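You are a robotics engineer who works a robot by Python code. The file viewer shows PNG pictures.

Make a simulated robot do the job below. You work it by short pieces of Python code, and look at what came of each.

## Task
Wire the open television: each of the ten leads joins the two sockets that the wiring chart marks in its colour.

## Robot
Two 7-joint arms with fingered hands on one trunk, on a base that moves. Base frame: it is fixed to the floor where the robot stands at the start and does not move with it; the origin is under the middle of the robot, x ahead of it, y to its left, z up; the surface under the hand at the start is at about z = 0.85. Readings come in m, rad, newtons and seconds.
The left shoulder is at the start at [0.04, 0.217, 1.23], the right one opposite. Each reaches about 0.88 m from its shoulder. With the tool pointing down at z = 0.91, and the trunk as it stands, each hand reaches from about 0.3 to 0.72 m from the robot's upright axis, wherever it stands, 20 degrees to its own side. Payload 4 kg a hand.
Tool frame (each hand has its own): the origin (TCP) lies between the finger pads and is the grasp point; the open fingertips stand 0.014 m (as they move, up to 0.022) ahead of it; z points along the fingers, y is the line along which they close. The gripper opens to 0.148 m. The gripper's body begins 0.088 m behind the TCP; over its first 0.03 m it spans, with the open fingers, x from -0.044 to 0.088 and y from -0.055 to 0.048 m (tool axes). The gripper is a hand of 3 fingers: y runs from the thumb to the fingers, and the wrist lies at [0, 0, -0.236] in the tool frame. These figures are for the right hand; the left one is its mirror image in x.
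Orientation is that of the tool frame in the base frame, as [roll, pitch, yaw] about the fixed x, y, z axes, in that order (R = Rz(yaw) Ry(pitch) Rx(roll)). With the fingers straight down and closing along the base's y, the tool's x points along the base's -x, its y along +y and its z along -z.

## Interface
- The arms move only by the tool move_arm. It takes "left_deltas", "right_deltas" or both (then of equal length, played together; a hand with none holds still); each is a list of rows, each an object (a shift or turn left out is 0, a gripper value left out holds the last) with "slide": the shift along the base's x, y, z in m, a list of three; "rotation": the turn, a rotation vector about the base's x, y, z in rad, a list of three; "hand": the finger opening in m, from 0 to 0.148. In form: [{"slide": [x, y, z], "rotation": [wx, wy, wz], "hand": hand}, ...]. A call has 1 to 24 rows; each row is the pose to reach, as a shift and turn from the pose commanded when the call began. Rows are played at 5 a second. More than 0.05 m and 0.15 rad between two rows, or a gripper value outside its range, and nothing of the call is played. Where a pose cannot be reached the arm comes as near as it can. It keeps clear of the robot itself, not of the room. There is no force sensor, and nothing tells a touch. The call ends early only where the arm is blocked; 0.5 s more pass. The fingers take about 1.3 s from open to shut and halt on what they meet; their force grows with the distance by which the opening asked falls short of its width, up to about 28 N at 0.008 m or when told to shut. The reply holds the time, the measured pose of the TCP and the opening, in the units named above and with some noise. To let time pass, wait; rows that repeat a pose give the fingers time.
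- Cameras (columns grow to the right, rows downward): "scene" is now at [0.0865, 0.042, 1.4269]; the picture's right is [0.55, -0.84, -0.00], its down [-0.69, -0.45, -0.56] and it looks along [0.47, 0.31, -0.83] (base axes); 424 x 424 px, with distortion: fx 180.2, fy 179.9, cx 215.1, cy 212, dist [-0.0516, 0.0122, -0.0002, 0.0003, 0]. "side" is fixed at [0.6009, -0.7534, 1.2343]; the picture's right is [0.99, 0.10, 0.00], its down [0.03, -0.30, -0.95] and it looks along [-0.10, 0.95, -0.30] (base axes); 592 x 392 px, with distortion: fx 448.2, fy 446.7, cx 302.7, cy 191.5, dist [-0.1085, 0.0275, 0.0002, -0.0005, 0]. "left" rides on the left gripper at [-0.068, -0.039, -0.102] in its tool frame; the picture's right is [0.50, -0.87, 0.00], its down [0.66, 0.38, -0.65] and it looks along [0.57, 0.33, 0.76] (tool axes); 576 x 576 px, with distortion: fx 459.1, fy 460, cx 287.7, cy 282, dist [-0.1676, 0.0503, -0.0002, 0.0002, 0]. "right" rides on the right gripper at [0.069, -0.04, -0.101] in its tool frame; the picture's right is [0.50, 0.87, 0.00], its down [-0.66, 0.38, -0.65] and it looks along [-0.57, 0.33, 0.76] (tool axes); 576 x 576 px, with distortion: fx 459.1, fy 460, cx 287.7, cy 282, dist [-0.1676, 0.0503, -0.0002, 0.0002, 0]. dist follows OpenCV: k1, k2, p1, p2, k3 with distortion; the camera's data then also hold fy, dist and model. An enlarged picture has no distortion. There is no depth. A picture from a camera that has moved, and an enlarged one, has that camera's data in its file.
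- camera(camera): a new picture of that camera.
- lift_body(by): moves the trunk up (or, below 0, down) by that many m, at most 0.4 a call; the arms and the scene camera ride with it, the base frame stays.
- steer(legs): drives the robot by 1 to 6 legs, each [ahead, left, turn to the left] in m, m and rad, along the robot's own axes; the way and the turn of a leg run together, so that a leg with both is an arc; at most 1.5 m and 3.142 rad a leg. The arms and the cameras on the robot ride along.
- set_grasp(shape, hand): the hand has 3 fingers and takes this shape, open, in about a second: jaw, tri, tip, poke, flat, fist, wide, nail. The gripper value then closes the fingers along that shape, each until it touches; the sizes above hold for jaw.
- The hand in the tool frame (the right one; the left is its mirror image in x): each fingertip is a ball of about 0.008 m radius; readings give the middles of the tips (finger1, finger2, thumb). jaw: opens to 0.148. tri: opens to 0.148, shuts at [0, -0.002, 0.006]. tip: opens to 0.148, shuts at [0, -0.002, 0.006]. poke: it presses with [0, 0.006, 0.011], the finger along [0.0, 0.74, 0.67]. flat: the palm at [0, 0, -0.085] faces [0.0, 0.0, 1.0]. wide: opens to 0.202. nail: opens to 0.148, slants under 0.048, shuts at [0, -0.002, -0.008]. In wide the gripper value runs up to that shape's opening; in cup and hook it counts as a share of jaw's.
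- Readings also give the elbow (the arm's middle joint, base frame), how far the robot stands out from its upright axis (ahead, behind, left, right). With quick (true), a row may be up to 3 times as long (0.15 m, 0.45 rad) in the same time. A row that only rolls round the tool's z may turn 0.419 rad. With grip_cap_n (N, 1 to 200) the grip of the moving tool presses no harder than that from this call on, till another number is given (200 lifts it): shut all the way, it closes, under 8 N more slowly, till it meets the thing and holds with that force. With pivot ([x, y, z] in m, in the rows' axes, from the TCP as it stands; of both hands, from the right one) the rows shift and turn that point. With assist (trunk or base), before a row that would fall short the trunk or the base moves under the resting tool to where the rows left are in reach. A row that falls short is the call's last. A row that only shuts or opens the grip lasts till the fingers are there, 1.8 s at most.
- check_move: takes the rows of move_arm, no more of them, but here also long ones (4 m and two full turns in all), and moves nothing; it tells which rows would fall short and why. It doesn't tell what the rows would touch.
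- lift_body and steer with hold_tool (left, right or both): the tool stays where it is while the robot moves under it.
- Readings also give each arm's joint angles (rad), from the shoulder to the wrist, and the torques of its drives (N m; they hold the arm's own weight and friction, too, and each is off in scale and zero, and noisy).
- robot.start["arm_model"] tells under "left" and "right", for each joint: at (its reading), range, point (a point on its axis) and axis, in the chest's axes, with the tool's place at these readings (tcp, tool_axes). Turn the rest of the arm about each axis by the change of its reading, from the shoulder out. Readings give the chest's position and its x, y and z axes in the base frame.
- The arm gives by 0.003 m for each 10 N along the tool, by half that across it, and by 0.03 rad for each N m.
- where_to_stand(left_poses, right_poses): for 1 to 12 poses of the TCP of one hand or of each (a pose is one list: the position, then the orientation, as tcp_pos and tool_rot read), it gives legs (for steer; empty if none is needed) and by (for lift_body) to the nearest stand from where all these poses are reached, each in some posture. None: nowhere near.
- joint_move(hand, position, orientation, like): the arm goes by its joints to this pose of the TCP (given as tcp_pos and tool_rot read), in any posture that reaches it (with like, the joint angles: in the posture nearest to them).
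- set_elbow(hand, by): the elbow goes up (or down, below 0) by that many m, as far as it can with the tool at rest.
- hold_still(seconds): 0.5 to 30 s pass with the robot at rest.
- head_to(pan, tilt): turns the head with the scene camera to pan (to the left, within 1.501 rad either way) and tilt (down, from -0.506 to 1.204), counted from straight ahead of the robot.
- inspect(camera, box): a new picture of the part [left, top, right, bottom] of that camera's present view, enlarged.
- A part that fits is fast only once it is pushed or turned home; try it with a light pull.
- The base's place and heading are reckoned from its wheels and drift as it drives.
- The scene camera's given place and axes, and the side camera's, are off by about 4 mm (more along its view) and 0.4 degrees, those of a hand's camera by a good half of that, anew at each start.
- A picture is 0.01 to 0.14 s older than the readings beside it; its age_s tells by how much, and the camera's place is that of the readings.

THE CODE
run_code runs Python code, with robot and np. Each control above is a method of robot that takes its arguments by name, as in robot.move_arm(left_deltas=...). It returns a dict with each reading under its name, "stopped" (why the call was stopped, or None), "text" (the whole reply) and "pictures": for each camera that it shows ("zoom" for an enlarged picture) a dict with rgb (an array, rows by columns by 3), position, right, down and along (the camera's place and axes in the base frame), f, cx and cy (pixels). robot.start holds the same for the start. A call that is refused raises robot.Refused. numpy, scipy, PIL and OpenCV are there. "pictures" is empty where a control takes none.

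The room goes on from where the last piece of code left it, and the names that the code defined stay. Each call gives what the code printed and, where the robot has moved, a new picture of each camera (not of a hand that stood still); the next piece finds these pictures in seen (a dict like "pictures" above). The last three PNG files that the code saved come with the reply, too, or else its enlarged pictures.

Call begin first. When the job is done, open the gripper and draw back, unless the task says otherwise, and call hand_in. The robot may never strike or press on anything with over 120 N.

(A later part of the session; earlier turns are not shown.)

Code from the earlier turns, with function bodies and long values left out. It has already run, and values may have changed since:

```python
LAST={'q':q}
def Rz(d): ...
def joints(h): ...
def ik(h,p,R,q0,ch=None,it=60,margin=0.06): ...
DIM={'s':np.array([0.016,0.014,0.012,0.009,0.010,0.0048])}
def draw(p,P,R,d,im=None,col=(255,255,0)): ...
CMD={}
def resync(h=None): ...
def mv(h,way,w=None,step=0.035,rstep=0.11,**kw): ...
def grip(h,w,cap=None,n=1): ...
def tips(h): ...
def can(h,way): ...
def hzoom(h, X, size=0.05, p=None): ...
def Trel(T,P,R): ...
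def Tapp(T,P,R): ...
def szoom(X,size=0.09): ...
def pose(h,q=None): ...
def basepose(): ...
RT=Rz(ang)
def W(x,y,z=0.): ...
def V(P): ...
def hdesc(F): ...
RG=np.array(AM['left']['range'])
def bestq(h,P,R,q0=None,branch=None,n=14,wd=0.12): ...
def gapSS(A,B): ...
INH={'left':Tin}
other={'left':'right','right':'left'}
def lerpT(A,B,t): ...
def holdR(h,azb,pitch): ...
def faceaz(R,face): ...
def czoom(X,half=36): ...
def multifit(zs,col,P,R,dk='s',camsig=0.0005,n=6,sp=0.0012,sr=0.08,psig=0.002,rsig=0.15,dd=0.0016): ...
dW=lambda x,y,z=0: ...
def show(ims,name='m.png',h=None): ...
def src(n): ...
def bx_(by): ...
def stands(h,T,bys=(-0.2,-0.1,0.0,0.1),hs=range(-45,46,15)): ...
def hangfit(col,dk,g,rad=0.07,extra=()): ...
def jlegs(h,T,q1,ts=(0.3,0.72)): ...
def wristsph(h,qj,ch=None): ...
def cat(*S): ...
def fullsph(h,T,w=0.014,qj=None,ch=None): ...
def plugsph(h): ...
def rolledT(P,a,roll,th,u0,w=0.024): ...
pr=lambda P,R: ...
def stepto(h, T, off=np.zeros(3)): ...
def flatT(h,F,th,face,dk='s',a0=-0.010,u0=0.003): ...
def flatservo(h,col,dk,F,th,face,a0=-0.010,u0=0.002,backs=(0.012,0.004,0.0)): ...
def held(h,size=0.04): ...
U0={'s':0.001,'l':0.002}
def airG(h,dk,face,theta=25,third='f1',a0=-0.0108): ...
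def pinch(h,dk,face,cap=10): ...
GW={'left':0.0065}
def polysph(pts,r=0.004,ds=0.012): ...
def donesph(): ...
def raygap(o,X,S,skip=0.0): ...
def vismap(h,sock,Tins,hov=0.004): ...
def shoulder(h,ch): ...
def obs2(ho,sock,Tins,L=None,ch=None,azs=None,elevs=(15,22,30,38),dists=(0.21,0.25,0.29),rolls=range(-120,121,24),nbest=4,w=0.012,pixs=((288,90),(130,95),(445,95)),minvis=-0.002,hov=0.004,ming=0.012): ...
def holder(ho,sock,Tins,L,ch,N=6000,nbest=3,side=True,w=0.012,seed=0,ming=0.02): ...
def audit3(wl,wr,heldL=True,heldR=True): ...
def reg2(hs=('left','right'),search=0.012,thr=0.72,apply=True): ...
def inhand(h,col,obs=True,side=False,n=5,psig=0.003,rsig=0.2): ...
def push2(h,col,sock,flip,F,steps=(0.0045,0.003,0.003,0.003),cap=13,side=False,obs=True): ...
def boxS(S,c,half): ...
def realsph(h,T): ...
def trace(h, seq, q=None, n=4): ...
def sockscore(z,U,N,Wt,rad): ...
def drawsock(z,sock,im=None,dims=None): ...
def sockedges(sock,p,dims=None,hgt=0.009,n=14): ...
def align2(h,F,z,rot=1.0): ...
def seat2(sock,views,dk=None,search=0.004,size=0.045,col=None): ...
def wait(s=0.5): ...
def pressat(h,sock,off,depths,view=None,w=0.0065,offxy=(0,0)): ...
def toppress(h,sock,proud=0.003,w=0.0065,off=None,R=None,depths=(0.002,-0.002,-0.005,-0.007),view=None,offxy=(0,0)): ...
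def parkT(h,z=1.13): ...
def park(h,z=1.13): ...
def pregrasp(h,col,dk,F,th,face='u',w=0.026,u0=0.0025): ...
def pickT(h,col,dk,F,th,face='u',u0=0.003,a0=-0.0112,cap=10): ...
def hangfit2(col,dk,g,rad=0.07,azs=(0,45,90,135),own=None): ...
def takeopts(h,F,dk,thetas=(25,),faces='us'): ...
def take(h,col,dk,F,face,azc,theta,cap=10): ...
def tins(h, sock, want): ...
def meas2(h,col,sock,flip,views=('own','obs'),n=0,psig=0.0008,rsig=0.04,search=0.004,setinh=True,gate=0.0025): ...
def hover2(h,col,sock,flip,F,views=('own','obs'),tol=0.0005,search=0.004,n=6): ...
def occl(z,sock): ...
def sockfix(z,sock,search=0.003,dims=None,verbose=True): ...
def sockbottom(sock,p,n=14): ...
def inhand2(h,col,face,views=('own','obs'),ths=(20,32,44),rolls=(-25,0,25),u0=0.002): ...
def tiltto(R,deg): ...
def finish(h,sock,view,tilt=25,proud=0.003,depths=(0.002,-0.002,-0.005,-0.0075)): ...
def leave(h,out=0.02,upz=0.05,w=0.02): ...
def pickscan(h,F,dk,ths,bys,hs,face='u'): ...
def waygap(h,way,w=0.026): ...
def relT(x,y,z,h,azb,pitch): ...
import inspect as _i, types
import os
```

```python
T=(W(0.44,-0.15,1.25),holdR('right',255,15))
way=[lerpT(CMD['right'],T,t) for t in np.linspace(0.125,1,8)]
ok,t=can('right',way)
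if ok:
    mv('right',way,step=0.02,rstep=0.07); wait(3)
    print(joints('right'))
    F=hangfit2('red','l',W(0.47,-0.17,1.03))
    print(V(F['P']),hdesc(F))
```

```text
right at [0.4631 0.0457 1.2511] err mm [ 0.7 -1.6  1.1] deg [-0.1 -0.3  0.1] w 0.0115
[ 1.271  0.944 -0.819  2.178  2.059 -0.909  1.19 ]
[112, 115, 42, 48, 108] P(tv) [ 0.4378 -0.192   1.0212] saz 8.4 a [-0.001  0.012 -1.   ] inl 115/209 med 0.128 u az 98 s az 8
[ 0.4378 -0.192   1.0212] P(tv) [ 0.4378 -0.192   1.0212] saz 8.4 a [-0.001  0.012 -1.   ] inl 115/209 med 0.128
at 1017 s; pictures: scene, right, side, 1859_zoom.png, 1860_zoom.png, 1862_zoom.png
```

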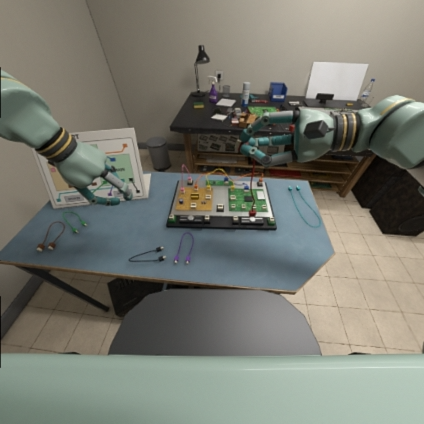

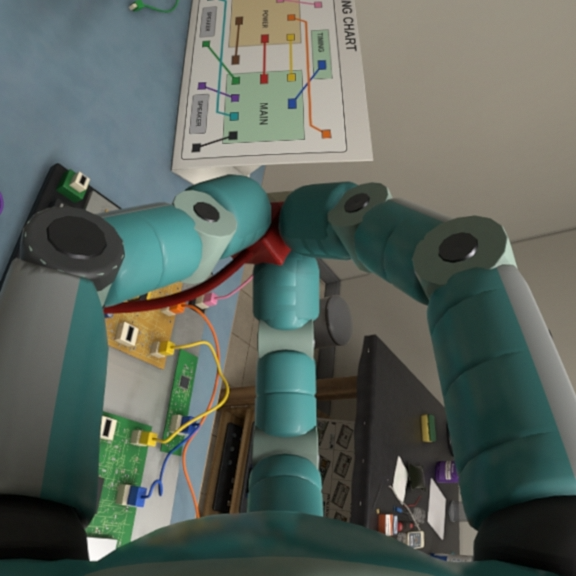

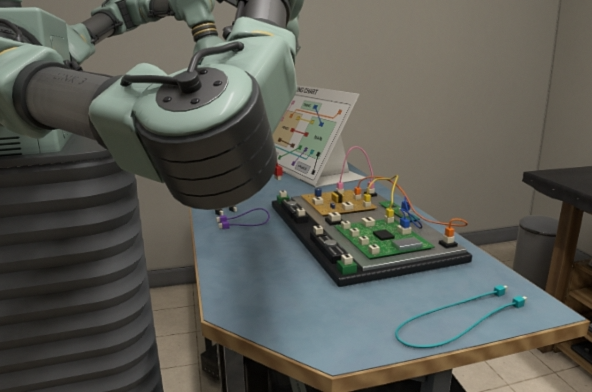

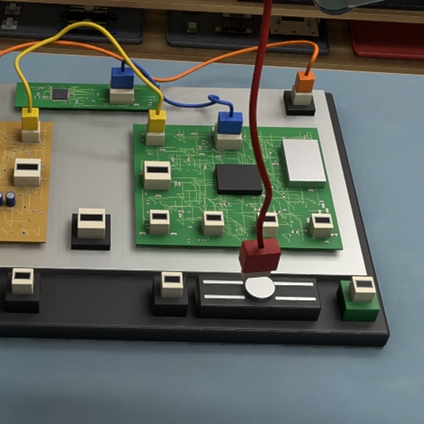

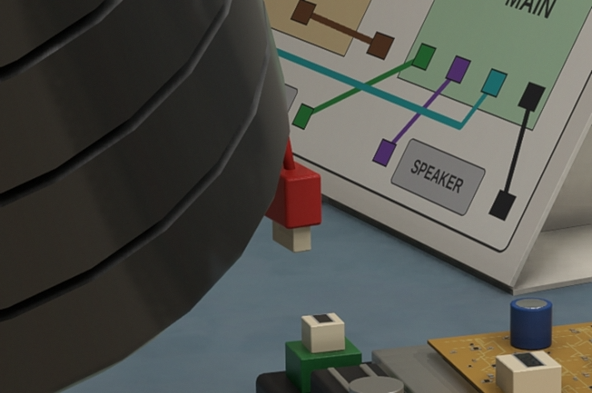

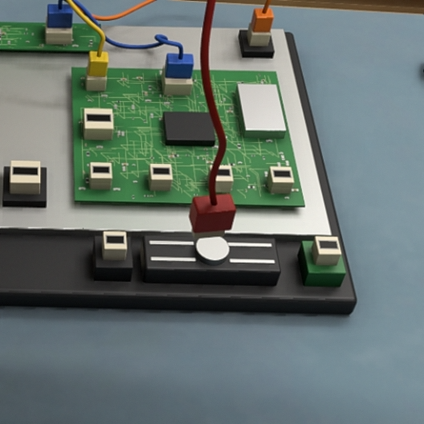

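```python
r=takeopts('left',F,'l',thetas=(25,32),faces='u')
print(r if r is None else type(r))
print(held('right'))
```

```text
u 25 az 98 cost 0.27 margin 0.65 gap -0.046 cord -0.017
u 32 az 98 cost 0.25 margin 0.64 gap -0.019 cord -0.045
None
[[[179 172 158]
  [178 172 158]
  [177 171 157]
  ...
  [116 109  97]
  [116 108  97]
  [114 106  96]]

 [[176 171 156]
  [176 170 156]
  [174 169 155]
  ...
  [115 107  96]
  [115 108  97]
  [114 108  96]]

 [[174 169 155]
  [173 168 154]
  [172 167 153]
  ...
  [116 109  98]
  [115 108  97]
  [115 110  97]]

 ...

 [[113  30  26]
  [111  32  28]
  [104  32  28]
  ...
  [ 66  62  56]
  [ 64  61  54]
  [ 65  62  54]]

 [[103  36  32]
  [ 92  32  28]
  [ 78  29  25]
  ...
  [ 64  60  54]
  [ 64  61  54]
  [ 62  60  53]]

 [[ 75  27  25]
  [ 63  24  21]
  [ 46  19  16]
  ...
  [ 63  59  54]
  [ 62  59  53]
  [ 63  61  54]]]
at 1017 s; pictures: 1864_zoom.png
```

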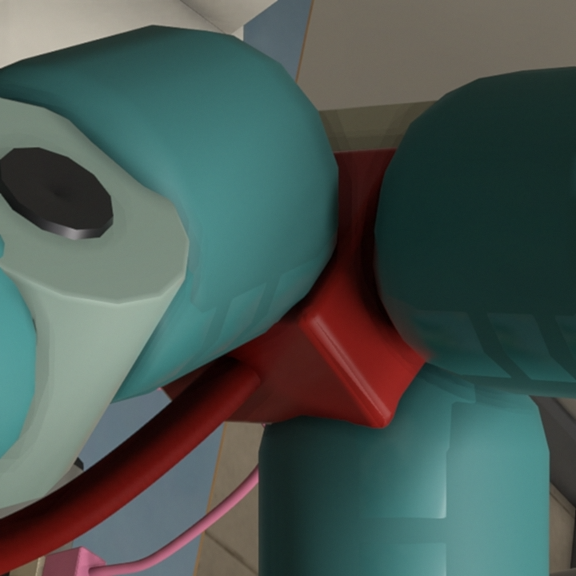

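```python
takeopts('left',F,'l',thetas=(28,36,40,45,50),faces='us')
```

```text
u 28 az 98 cost 0.26 margin 0.68 gap -0.033 cord -0.032
u 36 az 98 cost 0.25 margin 0.61 gap -0.004 cord -0.035
u 40 az 98 cost 0.26 margin 0.59 gap 0.007 cord -0.021
u 45 az 98 cost 0.27 margin 0.56 gap 0.019 cord -0.005
u 50 az 98 cost 0.29 margin 0.54 gap 0.037 cord 0.011
s 28 az 8 cost 1.70 margin 0.21 gap 0.001 cord 0.030
s 28 az 188 cost 0.89 margin 0.27 gap -0.019 cord 0.027
s 36 az 8 cost 2.64 margin 0.10 gap -0.002 cord 0.044
s 36 az 188 cost 1.29 margin 0.24 gap 0.004 cord 0.041
s 40 az 188 cost 1.64 margin 0.19 gap 0.020 cord 0.047
s 45 az 188 cost 2.30 margin 0.15 gap 0.042 cord 0.054
s 50 az 188 cost 3.11 margin 0.10 gap 0.047 cord 0.061
at 1017 s; pictures: none, as the robot has not moved
```

```python
def holdscan(h,F,dk,cands,ths=(30,),face='u',ming=-0.01):
    ho=other[h];T0=CMD[ho];az0=np.degrees(np.arctan2(*(-(RT.T@T0[1][:,2]))[[1,0]]))%360
    print('holder az0',az0)
    for (x,y,z,azb) in cands:
        Rr=Rz(azb-az0);Th=(W(x,y,z),Rr@T0[1])
        qh,ok=ik(ho,Th[0],Th[1],joints(ho))
        if not ok: continue
        mh=np.minimum(qh-RG[:,0],RG[:,1]-qh).min()
        P=Th[0]+Rr@(F['P']-T0[0]);R0=Rr@F['R']
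        B=cat(fullsph(ho,Th,0.014,qh));Pp,Rp=Tapp(Th,*INH[ho])
        a0=P-0.05*R0[:,0];b0=Th[0]+Rr@((F['P']-T0[0])*[0.8,0.8,0])-[0,0,0.02];cord=(np.array([a0+(b0-a0)*t for t in np.linspace(0.1,1,25)]),np.full(25,0.002))
        for th in ths:
          for fl in (0,1):
            R=R0@np.diag([1,-1,-1.]) if fl else R0
            T=Tapp((P,R),*airG(h,dk,face,th))
            zt=RT.T@T[1][:,2]
            if (zt[1]>0.15 and h=='left') or (zt[1]<-0.15 and h=='right'):continue
            c,q1=bestq(h,*T,n=4)
            if q1 is None:continue
            m=np.minimum(q1-RG[:,0],RG[:,1]-q1).min()
            A=fullsph(h,T,0.036,q1);g=gapSS(A,B);gc=gapSS((A[0][27:],A[1][27:]),cord)
            if min(g,gc)>ming:print((x,y,z,azb),'th',th,'az',round(faceaz(R,face)%360),'cost %.2f marg %.2f hm %.2f gap %.3f cord %.3f'%(c,m,mh,g,gc))
holdscan('left',F,'l',[(x,y,1.25,a) for x in (0.40,0.48) for y in (-0.15,0.0,0.12) for a in (200,215,235,255)],ths=(30,35))
```

```text
holder az0 254.9955735853374
(0.4, 0.12, 1.25, 215) th 30 az 58 cost 0.15 marg 0.50 hm 0.08 gap 0.017 cord 0.029
(0.4, 0.12, 1.25, 215) th 35 az 58 cost 0.18 marg 0.51 hm 0.08 gap 0.036 cord 0.038
(0.4, 0.12, 1.25, 235) th 30 az 78 cost 0.09 marg 0.49 hm 0.30 gap 0.003 cord 0.029
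(0.4, 0.12, 1.25, 235) th 35 az 78 cost 0.11 marg 0.51 hm 0.30 gap 0.024 cord 0.038
(0.4, 0.12, 1.25, 255) th 35 az 98 cost 0.11 marg 0.39 hm 0.44 gap -0.001 cord 0.011
(0.48, -0.15, 1.25, 235) th 35 az 78 cost 0.36 marg 0.68 hm 0.22 gap 0.002 cord 0.023
(0.48, 0.0, 1.25, 200) th 30 az 43 cost 0.40 marg 0.62 hm 0.06 gap 0.017 cord 0.029
(0.48, 0.0, 1.25, 200) th 35 az 43 cost 0.45 marg 0.64 hm 0.06 gap 0.036 cord 0.038
(0.48, 0.0, 1.25, 215) th 30 az 58 cost 0.31 marg 0.66 hm 0.10 gap 0.017 cord 0.029
(0.48, 0.0, 1.25, 215) th 35 az 58 cost 0.34 marg 0.69 hm 0.10 gap 0.036 cord 0.038
(0.48, 0.0, 1.25, 235) th 30 az 78 cost 0.21 marg 0.67 hm 0.31 gap -0.003 cord 0.029
(0.48, 0.0, 1.25, 235) th 35 az 78 cost 0.23 marg 0.71 hm 0.31 gap 0.018 cord 0.038
(0.48, 0.12, 1.25, 200) th 30 az 43 cost 0.38 marg 0.53 hm 0.06 gap 0.017 cord 0.029
(0.48, 0.12, 1.25, 200) th 35 az 43 cost 0.44 marg 0.53 hm 0.06 gap 0.035 cord 0.038
(0.48, 0.12, 1.25, 215) th 30 az 58 cost 0.29 marg 0.56 hm 0.11 gap 0.017 cord 0.029
(0.48, 0.12, 1.25, 215) th 35 az 58 cost 0.33 marg 0.53 hm 0.11 gap 0.036 cord 0.038
(0.48, 0.12, 1.25, 235) th 30 az 78 cost 0.19 marg 0.59 hm 0.52 gap 0.012 cord 0.029
(0.48, 0.12, 1.25, 235) th 35 az 78 cost 0.22 marg 0.54 hm 0.52 gap 0.034 cord 0.038
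(0.48, 0.12, 1.25, 255) th 35 az 98 cost 0.14 marg 0.51 hm 0.61 gap 0.013 cord 0.033
at 1017 s; pictures: none, as the robot has not moved
```

```python
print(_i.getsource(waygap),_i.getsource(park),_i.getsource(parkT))
TLg=(W(0.40,0.30,1.10),CMD['left'][1])
print(waygap('left',[TLg]),can('left',[TLg]))
T=(W(0.48,0.11,1.25),holdR('right',232,15))
way=[lerpT(CMD['right'],T,t) for t in np.linspace(0.125,1,8)]
print(can('right',way),gapSS(fullsph('left',TLg,0.02),fullsph('right',T)))
```

```text
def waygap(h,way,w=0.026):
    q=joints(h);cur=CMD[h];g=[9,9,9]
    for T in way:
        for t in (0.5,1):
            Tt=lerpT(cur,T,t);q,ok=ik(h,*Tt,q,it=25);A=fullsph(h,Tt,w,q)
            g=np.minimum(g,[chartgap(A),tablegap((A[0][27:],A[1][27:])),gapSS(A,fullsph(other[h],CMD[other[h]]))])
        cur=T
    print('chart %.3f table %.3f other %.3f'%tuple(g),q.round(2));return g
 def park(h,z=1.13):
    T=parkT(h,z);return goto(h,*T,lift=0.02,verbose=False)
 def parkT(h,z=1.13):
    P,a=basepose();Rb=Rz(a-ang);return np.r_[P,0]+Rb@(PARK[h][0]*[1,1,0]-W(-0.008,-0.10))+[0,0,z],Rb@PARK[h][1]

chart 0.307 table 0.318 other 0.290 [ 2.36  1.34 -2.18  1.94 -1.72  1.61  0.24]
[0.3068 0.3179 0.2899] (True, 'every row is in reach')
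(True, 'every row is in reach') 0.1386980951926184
at 1017 s; pictures: scene, side
```

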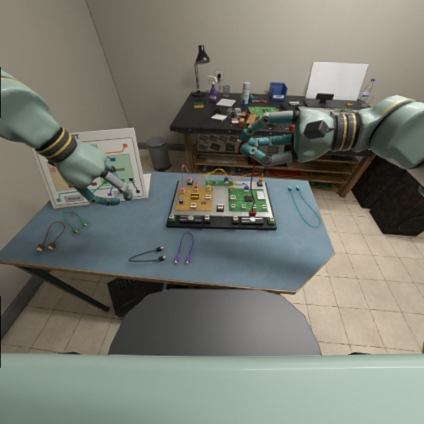

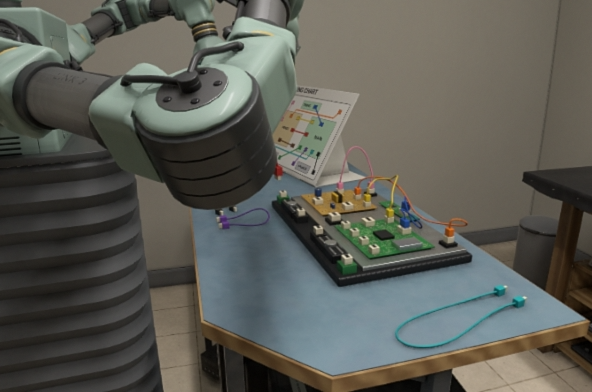

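```python
mv('left',[TLg],verbose=False)
mv('right',way,step=0.02,rstep=0.07); wait(3)
F=hangfit2('red','l',W(0.455,0.075,1.028))
takeopts('left',F,'l',thetas=(26,30,34),faces='u')
show(F['ims']+[held('right')],h=400)
```

```text
right at [0.3913 0.3001 1.2484] err mm [ 1.  -0.3 -1.6] deg [0.  0.1 0. ] w 0.0115
[130, 57, 31, 108, 100] P(tv) [0.4612 0.0675 1.0209] saz -2.1 a [ 0.017 -0.014 -1.   ] inl 130/226 med 0.115 u az 88 s az 358
u 26 az 88 cost 0.17 margin 0.70 gap -0.032 cord 0.017
u 26 az 268 cost 2.31 margin 0.13 gap -0.070 cord 0.034
u 30 az 88 cost 0.18 margin 0.71 gap -0.015 cord 0.025
u 30 az 268 cost 2.45 margin 0.13 gap -0.064 cord 0.041
u 34 az 88 cost 0.20 margin 0.73 gap 0.004 cord 0.033
u 34 az 268 cost 2.52 margin 0.14 gap -0.052 cord 0.025
at 1026 s; pictures: scene, right, left, side, m.png
```

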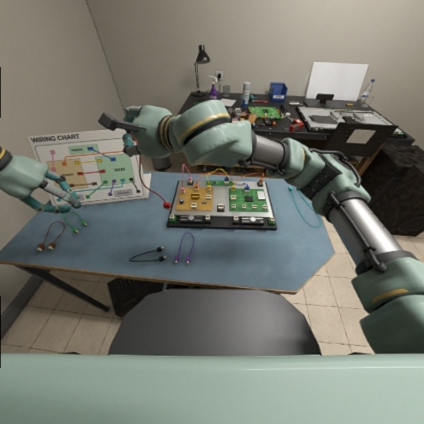

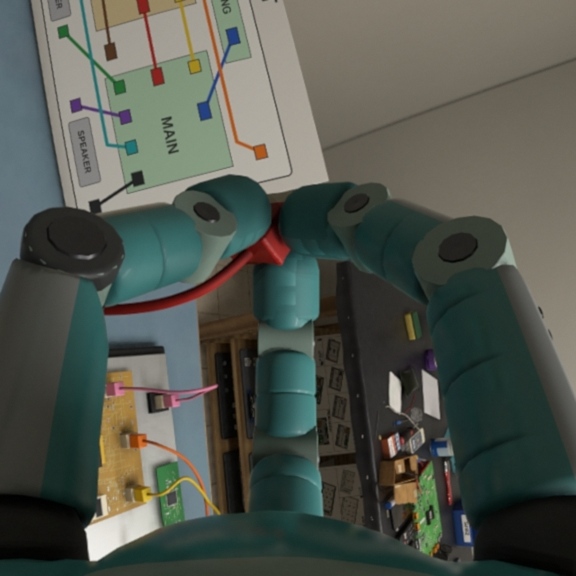

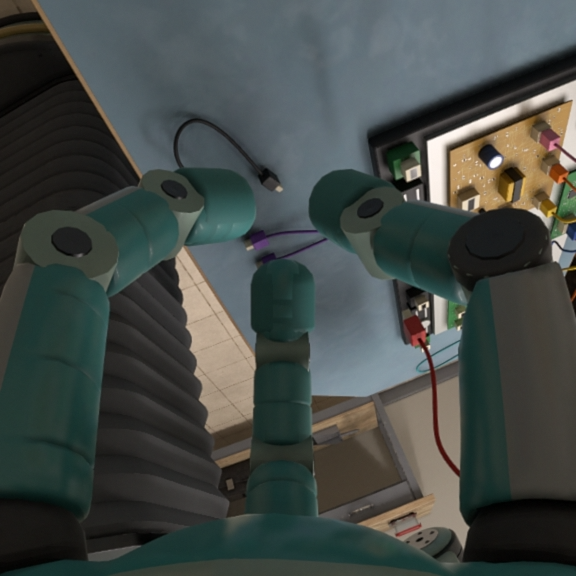

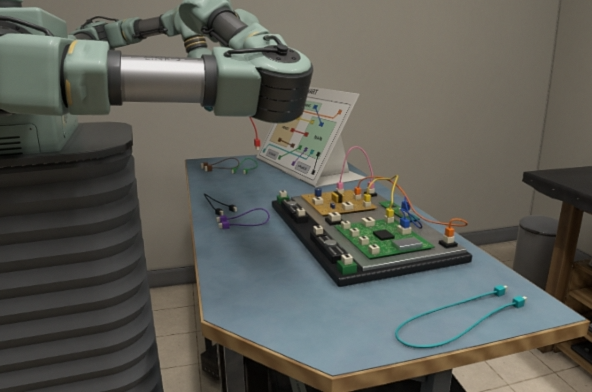

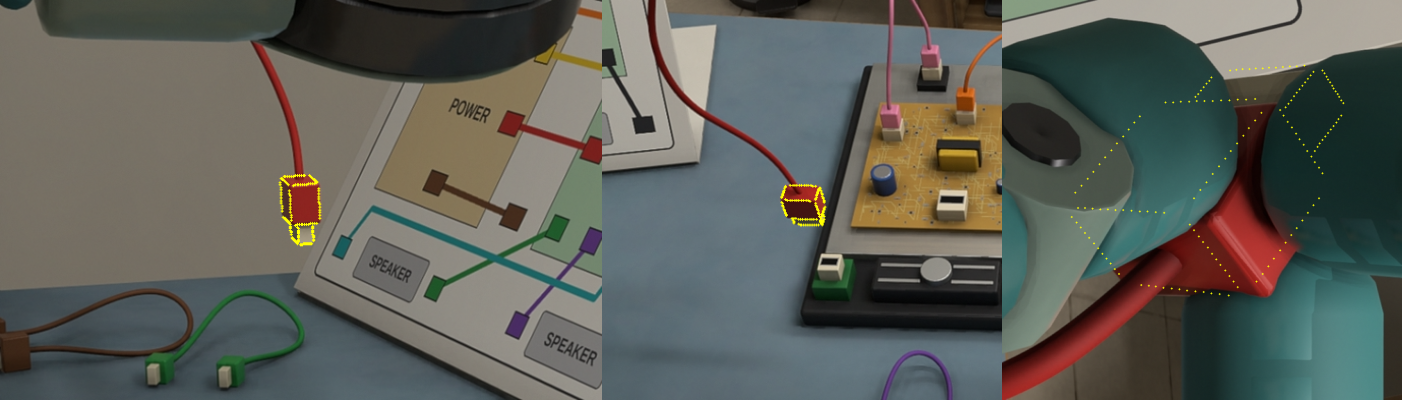

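```python
holdscan('left',F,'l',[(x,y,1.25,a) for x in (0.44,0.48,0.52) for y in (0.11,0.17) for a in (205,215,225)],ths=(30,33),ming=0.005)
```

```text
holder az0 232.0090751225249
(0.44, 0.11, 1.25, 215) th 30 az 71 cost 0.17 marg 0.56 hm 0.06 gap 0.011 cord 0.031
(0.44, 0.11, 1.25, 215) th 33 az 71 cost 0.18 marg 0.56 hm 0.06 gap 0.023 cord 0.037
(0.44, 0.11, 1.25, 225) th 33 az 81 cost 0.17 marg 0.58 hm 0.23 gap 0.011 cord 0.037
(0.44, 0.17, 1.25, 215) th 30 az 71 cost 0.15 marg 0.51 hm 0.06 gap 0.020 cord 0.031
(0.44, 0.17, 1.25, 215) th 33 az 71 cost 0.16 marg 0.50 hm 0.06 gap 0.031 cord 0.037
(0.44, 0.17, 1.25, 225) th 30 az 81 cost 0.13 marg 0.52 hm 0.27 gap 0.008 cord 0.031
(0.44, 0.17, 1.25, 225) th 33 az 81 cost 0.14 marg 0.52 hm 0.27 gap 0.021 cord 0.037
(0.48, 0.11, 1.25, 205) th 30 az 61 cost 0.25 marg 0.56 hm 0.06 gap 0.020 cord 0.031
(0.48, 0.11, 1.25, 205) th 33 az 61 cost 0.27 marg 0.56 hm 0.06 gap 0.031 cord 0.037
(0.48, 0.11, 1.25, 215) th 30 az 71 cost 0.22 marg 0.58 hm 0.15 gap 0.016 cord 0.031
(0.48, 0.11, 1.25, 215) th 33 az 71 cost 0.23 marg 0.59 hm 0.15 gap 0.028 cord 0.037
(0.48, 0.11, 1.25, 225) th 33 az 81 cost 0.21 marg 0.60 hm 0.39 gap 0.016 cord 0.037
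(0.48, 0.17, 1.25, 205) th 30 az 61 cost 0.24 marg 0.50 hm 0.06 gap 0.020 cord 0.031
(0.48, 0.17, 1.25, 205) th 33 az 61 cost 0.27 marg 0.50 hm 0.06 gap 0.031 cord 0.037
(0.48, 0.17, 1.25, 215) th 30 az 71 cost 0.20 marg 0.52 hm 0.19 gap 0.020 cord 0.031
(0.48, 0.17, 1.25, 215) th 33 az 71 cost 0.22 marg 0.53 hm 0.19 gap 0.031 cord 0.037
(0.48, 0.17, 1.25, 225) th 30 az 81 cost 0.17 marg 0.55 hm 0.31 gap 0.013 cord 0.031
(0.48, 0.17, 1.25, 225) th 33 az 81 cost 0.19 marg 0.55 hm 0.31 gap 0.025 cord 0.037
(0.52, 0.11, 1.25, 205) th 30 az 61 cost 0.34 marg 0.57 hm 0.09 gap 0.020 cord 0.031
(0.52, 0.11, 1.25, 205) th 33 az 61 cost 0.37 marg 0.57 hm 0.09 gap 0.031 cord 0.037
(0.52, 0.11, 1.25, 215) th 30 az 71 cost 0.30 marg 0.60 hm 0.30 gap 0.020 cord 0.031
(0.52, 0.11, 1.25, 215) th 33 az 71 cost 0.31 marg 0.60 hm 0.30 gap 0.031 cord 0.037
(0.52, 0.11, 1.25, 225) th 30 az 81 cost 0.26 marg 0.62 hm 0.48 gap 0.009 cord 0.031
(0.52, 0.11, 1.25, 225) th 33 az 81 cost 0.27 marg 0.63 hm 0.48 gap 0.021 cord 0.037
(0.52, 0.17, 1.25, 205) th 30 az 61 cost 0.35 marg 0.51 hm 0.13 gap 0.020 cord 0.031
(0.52, 0.17, 1.25, 205) th 33 az 61 cost 0.38 marg 0.51 hm 0.13 gap 0.031 cord 0.037
(0.52, 0.17, 1.25, 215) th 30 az 71 cost 0.29 marg 0.54 hm 0.24 gap 0.020 cord 0.031
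(0.52, 0.17, 1.25, 215) th 33 az 71 cost 0.31 marg 0.55 hm 0.24 gap 0.031 cord 0.037
(0.52, 0.17, 1.25, 225) th 30 az 81 cost 0.24 marg 0.57 hm 0.32 gap 0.018 cord 0.031
(0.52, 0.17, 1.25, 225) th 33 az 81 cost 0.26 marg 0.58 hm 0.32 gap 0.030 cord 0.037
at 1026 s; pictures: none, as the robot has not moved
```

```python
T=(W(0.51,0.13,1.25),holdR('right',215,15))
way=[lerpT(CMD['right'],T,t) for t in np.linspace(0.25,1,4)]
ok,t=can('right',way);print(ok,t)
if ok:
    mv('right',way,step=0.015,rstep=0.05); wait(3)
    F=hangfit2('red','l',W(0.48,0.095,1.028))
    takeopts('left',F,'l',thetas=(27,30,33),faces='u')
    show(F['ims']+[held('right')],h=400)
```

```text
True every row is in reach
right at [0.4098 0.3314 1.2504] err mm [0.6 0.4 0.4] deg [-0.  -0.2  0.1] w 0.0115
[125, 41, 44, 98, 109] P(tv) [0.4834 0.0994 1.0202] saz -4.8 a [ 0.016  0.014 -1.   ] inl 125/221 med 0.129 u az 85 s az 355
u 27 az 85 cost 0.20 margin 0.85 gap -0.015 cord 0.020
u 27 az 265 cost 1.87 margin 0.19 gap -0.061 cord 0.036
u 30 az 85 cost 0.21 margin 0.86 gap -0.002 cord 0.025
u 30 az 265 cost 1.89 margin 0.19 gap -0.060 cord 0.036
u 33 az 85 cost 0.22 margin 0.88 gap 0.013 cord 0.031
u 33 az 265 cost 1.94 margin 0.18 gap -0.057 cord 0.038
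at 1032 s; pictures: scene, right, side, m.png
```

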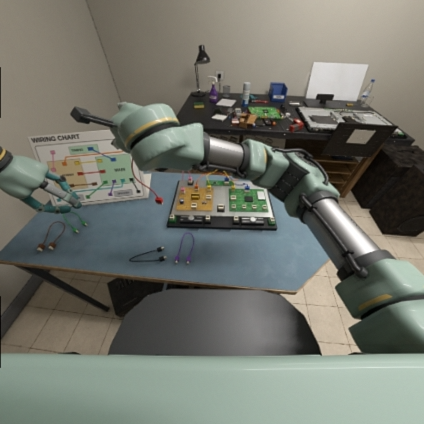

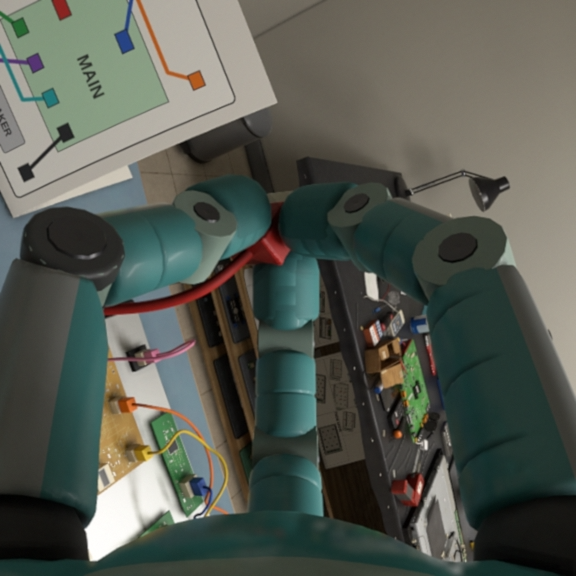

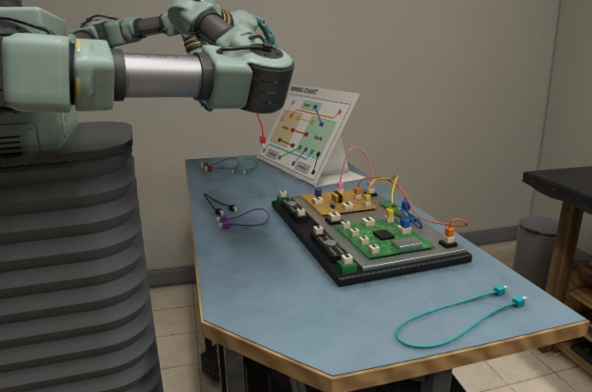

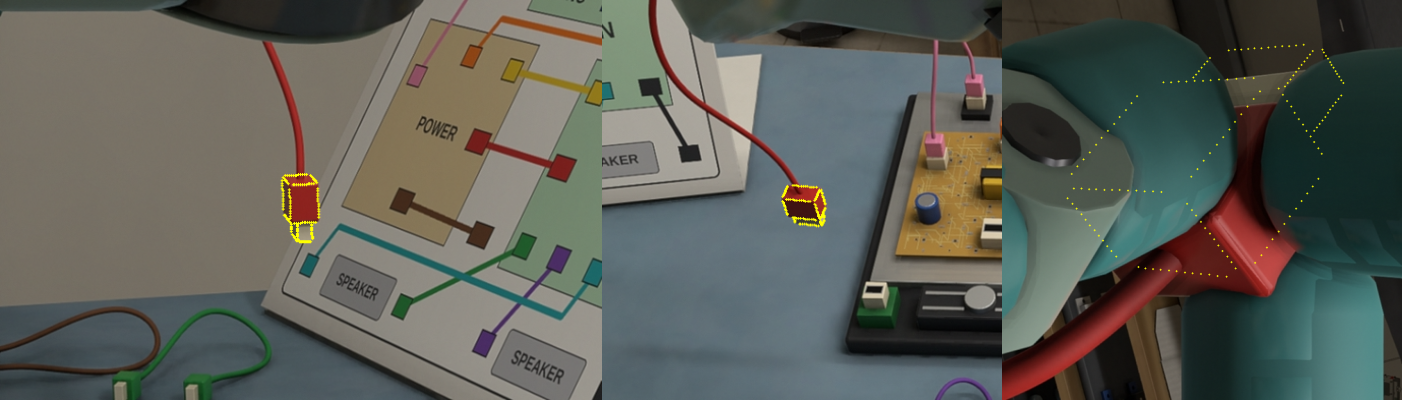

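```python
F2=take('left','red','l',F,'u',85,34,cap=8)
print(joints('left'))
```

```text
face u az 85 tool z [-0.03 -0.55 -0.84] hand gap 0.037 tv 0.174
[86, 86] P(tv) [0.4811 0.0954 1.0211] saz -5.1 a [ 0.    -0.011 -1.   ] inl 86/92 med 0.048
P(tv) [0.481  0.0953 1.021 ] saz -5.1 a [ 0.001 -0.01  -1.   ] inl 85/92 med 0.047 d [ -2.2 -16.4 -15.9] rv [-1.4  0.1 -0.3]
P(tv) [0.481  0.0966 1.0207] saz -4.8 a [-0.003 -0.013 -1.   ] inl 90/107 med 0.066 d [ 0.9 -0.6  1.4] rv [-0.4  0.1 -0. ]
P(tv) [0.4801 0.0955 1.0214] saz -4.9 a [-0.004 -0.012 -1.   ] inl 92/108 med 0.064 d [-0.1  0.5 -0.4] rv [0.2 0.4 0.3]
True
[-5.5  3.7  4.2 10.5  5.6  5.9  0.1 -9.7  5.2] 0.0079
[ 1.857  0.876 -1.99   1.646 -1.18   1.253 -0.489]
at 1044 s; pictures: scene, left, side, m.png
```

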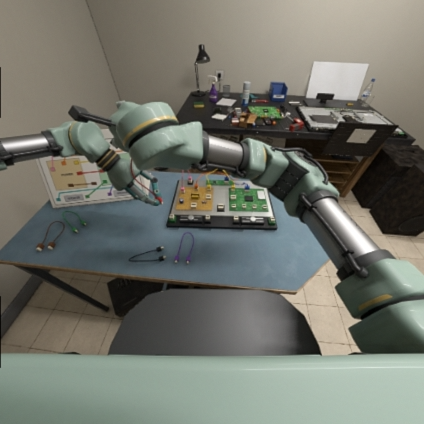

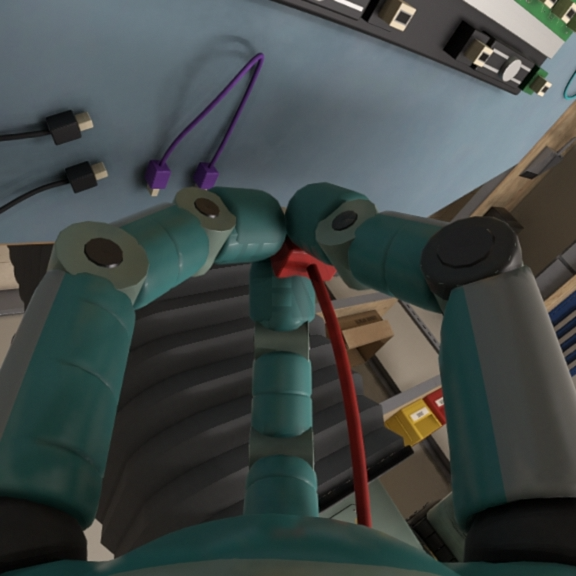

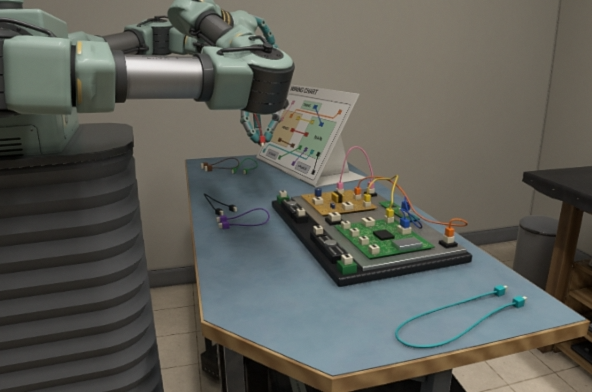

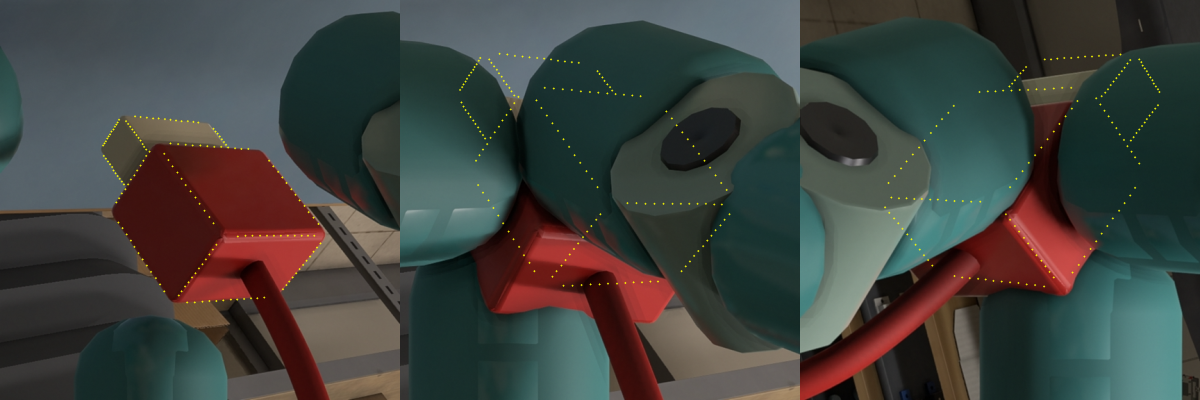

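```python
print(tips('right').ravel()*1000,U0)
X=CMD['left'][0]
a=szoom(X,0.05);b=czoom(X,30)
P,R=Tapp(CMD['left'],*INH['left'])
show([draw(a,P,R,DIM['l']),a['rgb'],b['rgb']],h=500)
```

```text
[  7.    3.    3.9 -11.    7.1   5.5  -0.1 -14.    5.7] {'s': 0.001, 'l': 0.004}
at 1044 s; pictures: m.png
```

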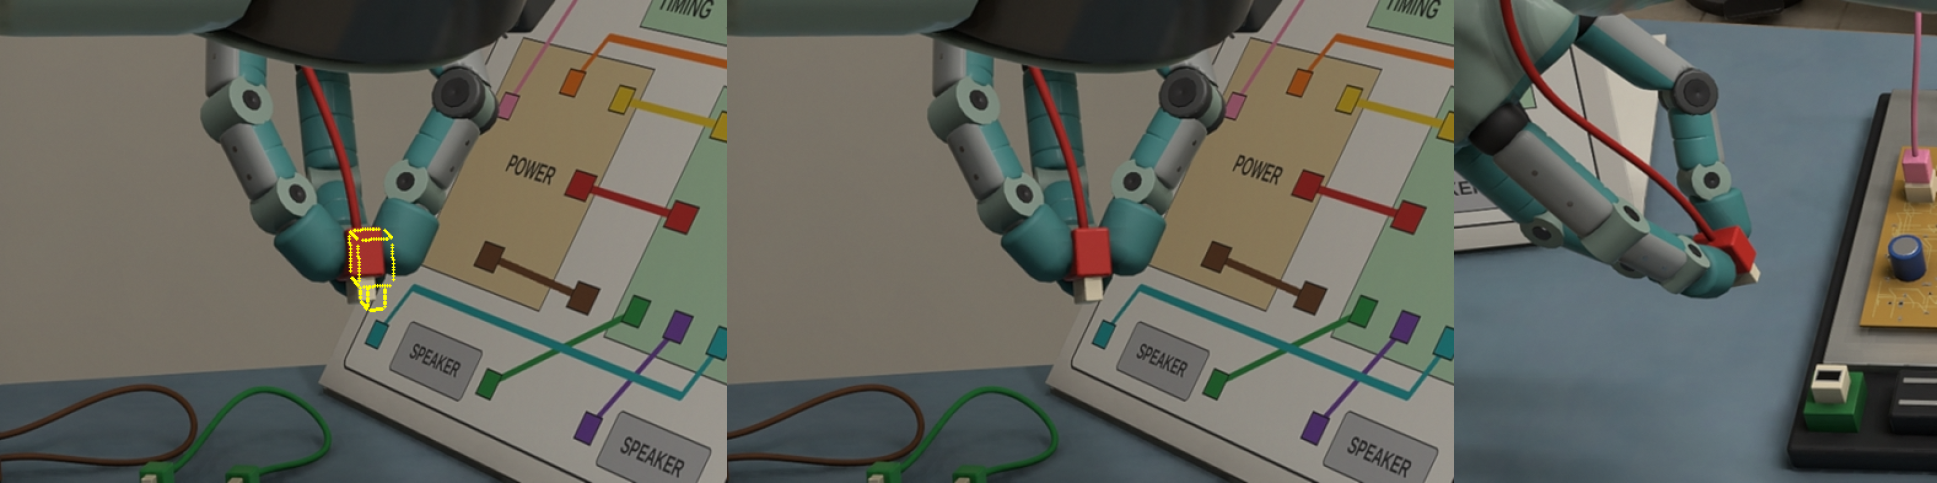

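```python
Fi=inhand2('left','red','u',views=('own','side'),ths=(5,15,25,35),rolls=(-12,0,12))
show(Fi['ims'],h=500)
def lowtip(h,Tin):
    # fingertip centres in plug frame (a,u,s), mm
    P,R=Tin;return ((tips(h)-P)@R*1000).round(1)
print(lowtip('left',Fi['new']));print(lowtip('right',INH['right']))
```

```text
[70, 67, 64, 63, 62, 57] vs nominal30: dP(a,u,s) [-1.1  3.4 -1.5] dR [ -6.    2.6 -10.4] theta 20
[[-6.6 14.7  2.7]
 [-9.   3.1 -8.3]
 [-9.8  2.6 10.1]]
[[ -4.1  17.6  -0.9]
 [-11.1   5.9  11.6]
 [-11.7   4.9 -12.1]]
at 1044 s; pictures: m.png
```

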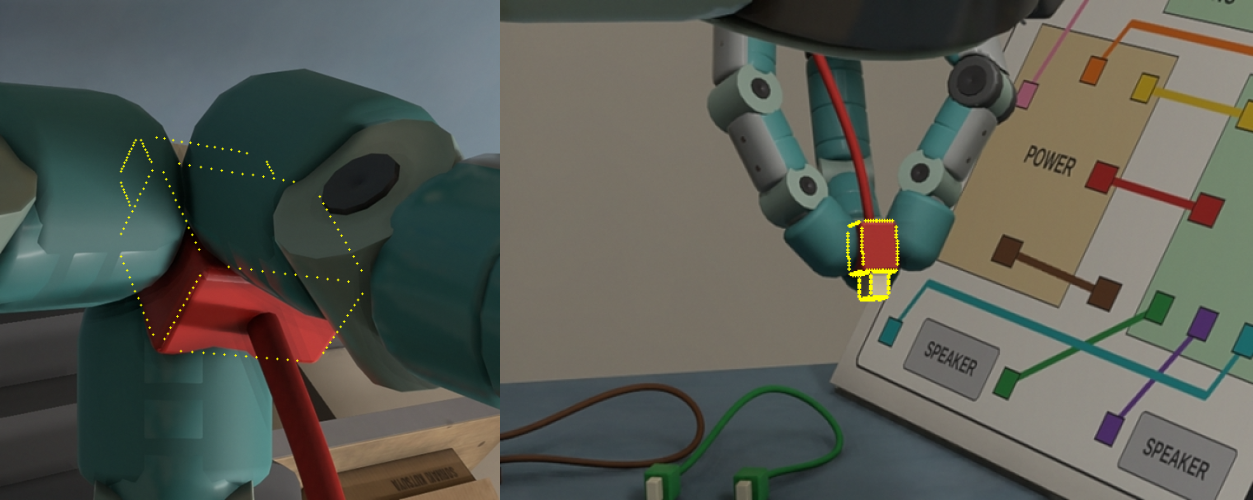

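```python
P,R=Tapp(pose('left'),*Fi['new'])
zs=[hzoom('left',P,0.05),szoom(P,0.04),czoom(P,36)]
c=[]
for du in (0,-0.004,-0.008):
  for tl in (-12,0,12):
    c.append(multifit(zs,'red',P+du*R[:,1],R@Rz(tl),'l',n=1,psig=0.004,rsig=0.3,camsig=0.001,sp=0.0015,sr=0.08))
c.sort(key=lambda f:-f['inl'])
for f in c[:4]:
    print(f['inl'],hdesc(f));new=Trel(zs[0]['tool'],f['P']+f['off'][0],f['R']);print(lowtip('left',new).tolist())
f=c[0];show([draw(z,f['P']+o,f['R'],DIM['l']) for z,o in zip(zs,f['off'])],h=500)
```

```text
116 P(tv) [0.4785 0.0961 1.0221] saz 0.2 a [-0.05  -0.268 -0.962] inl 116/217 med 0.133
[[-7.3, 15.1, 3.3], [-9.7, 3.5, -7.8], [-10.4, 3.0, 10.7]]
115 P(tv) [0.4787 0.0958 1.0221] saz 0.6 a [-0.046 -0.261 -0.964] inl 115/214 med 0.136
[[-8.2, 16.3, 3.3], [-10.7, 4.7, -7.8], [-11.3, 4.2, 10.7]]
99 P(tv) [0.4795 0.0958 1.0216] saz -0.7 a [-0.055 -0.272 -0.961] inl 99/217 med 0.161
[[-8.5, 16.1, 0.9], [-10.8, 4.4, -10.0], [-11.5, 4.1, 8.5]]
83 P(tv) [0.4807 0.0948 1.0223] saz -4.8 a [-0.014 -0.269 -0.963] inl 83/182 med 0.172
[[-7.4, 18.0, -1.3], [-10.2, 5.3, -11.0], [-10.2, 6.7, 7.5]]
at 1044 s; pictures: m.png
```

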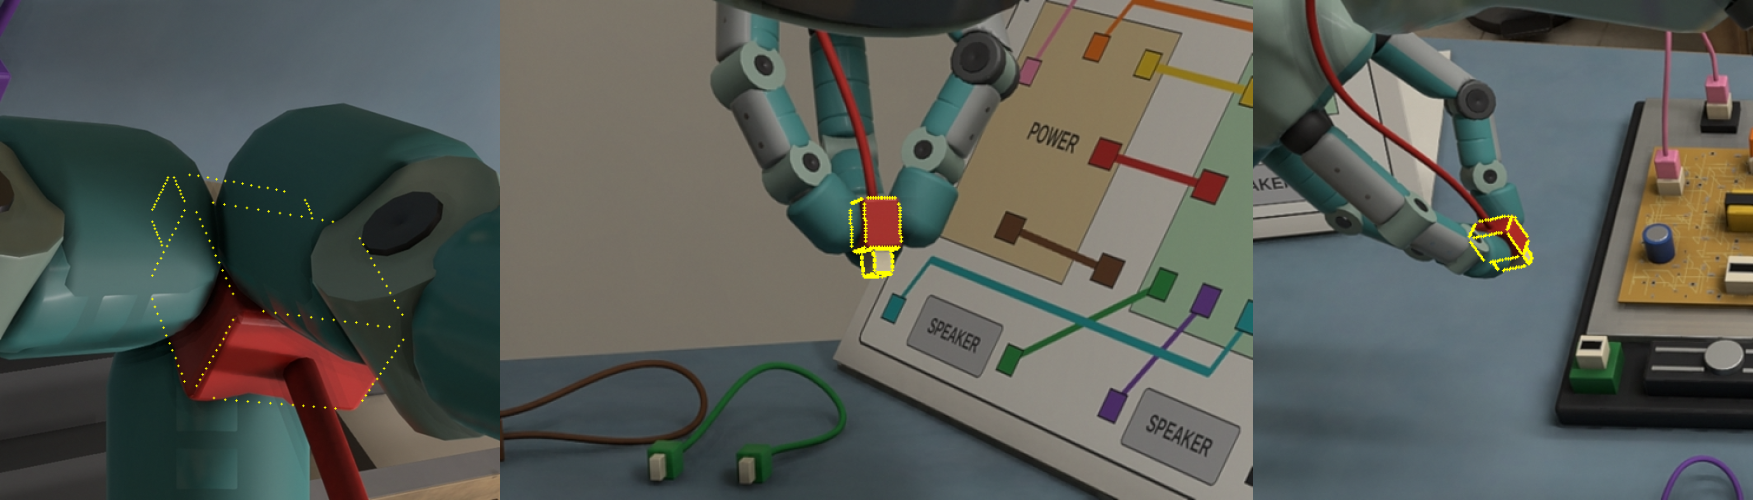

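```python
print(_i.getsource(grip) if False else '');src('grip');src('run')
grip('left',GW['left'],cap=4);wait(1.0);print(tips('left').ravel()*1000,LAST['q']['left_width'])
grip('left',GW['left'],cap=8);wait(1.0);print(tips('left').ravel()*1000,LAST['q']['left_width'])
show([held('left')],h=500)
```

```text
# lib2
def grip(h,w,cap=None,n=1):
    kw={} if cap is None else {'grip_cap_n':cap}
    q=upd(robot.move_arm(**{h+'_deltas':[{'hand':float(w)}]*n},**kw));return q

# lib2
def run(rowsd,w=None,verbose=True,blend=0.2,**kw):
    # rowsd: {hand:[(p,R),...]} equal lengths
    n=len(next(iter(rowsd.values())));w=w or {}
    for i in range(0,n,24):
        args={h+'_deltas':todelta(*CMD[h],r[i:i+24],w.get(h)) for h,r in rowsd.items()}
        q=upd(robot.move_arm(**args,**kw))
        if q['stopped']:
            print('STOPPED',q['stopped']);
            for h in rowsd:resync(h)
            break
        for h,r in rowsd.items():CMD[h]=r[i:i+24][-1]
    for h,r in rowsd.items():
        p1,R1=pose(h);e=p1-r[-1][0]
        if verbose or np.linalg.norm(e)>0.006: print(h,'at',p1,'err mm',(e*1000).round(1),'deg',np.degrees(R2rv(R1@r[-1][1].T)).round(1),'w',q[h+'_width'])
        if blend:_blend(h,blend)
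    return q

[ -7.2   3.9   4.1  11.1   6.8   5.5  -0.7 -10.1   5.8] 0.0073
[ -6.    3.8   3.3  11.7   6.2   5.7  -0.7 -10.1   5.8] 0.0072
at 1047 s; pictures: scene, side, m.png
```

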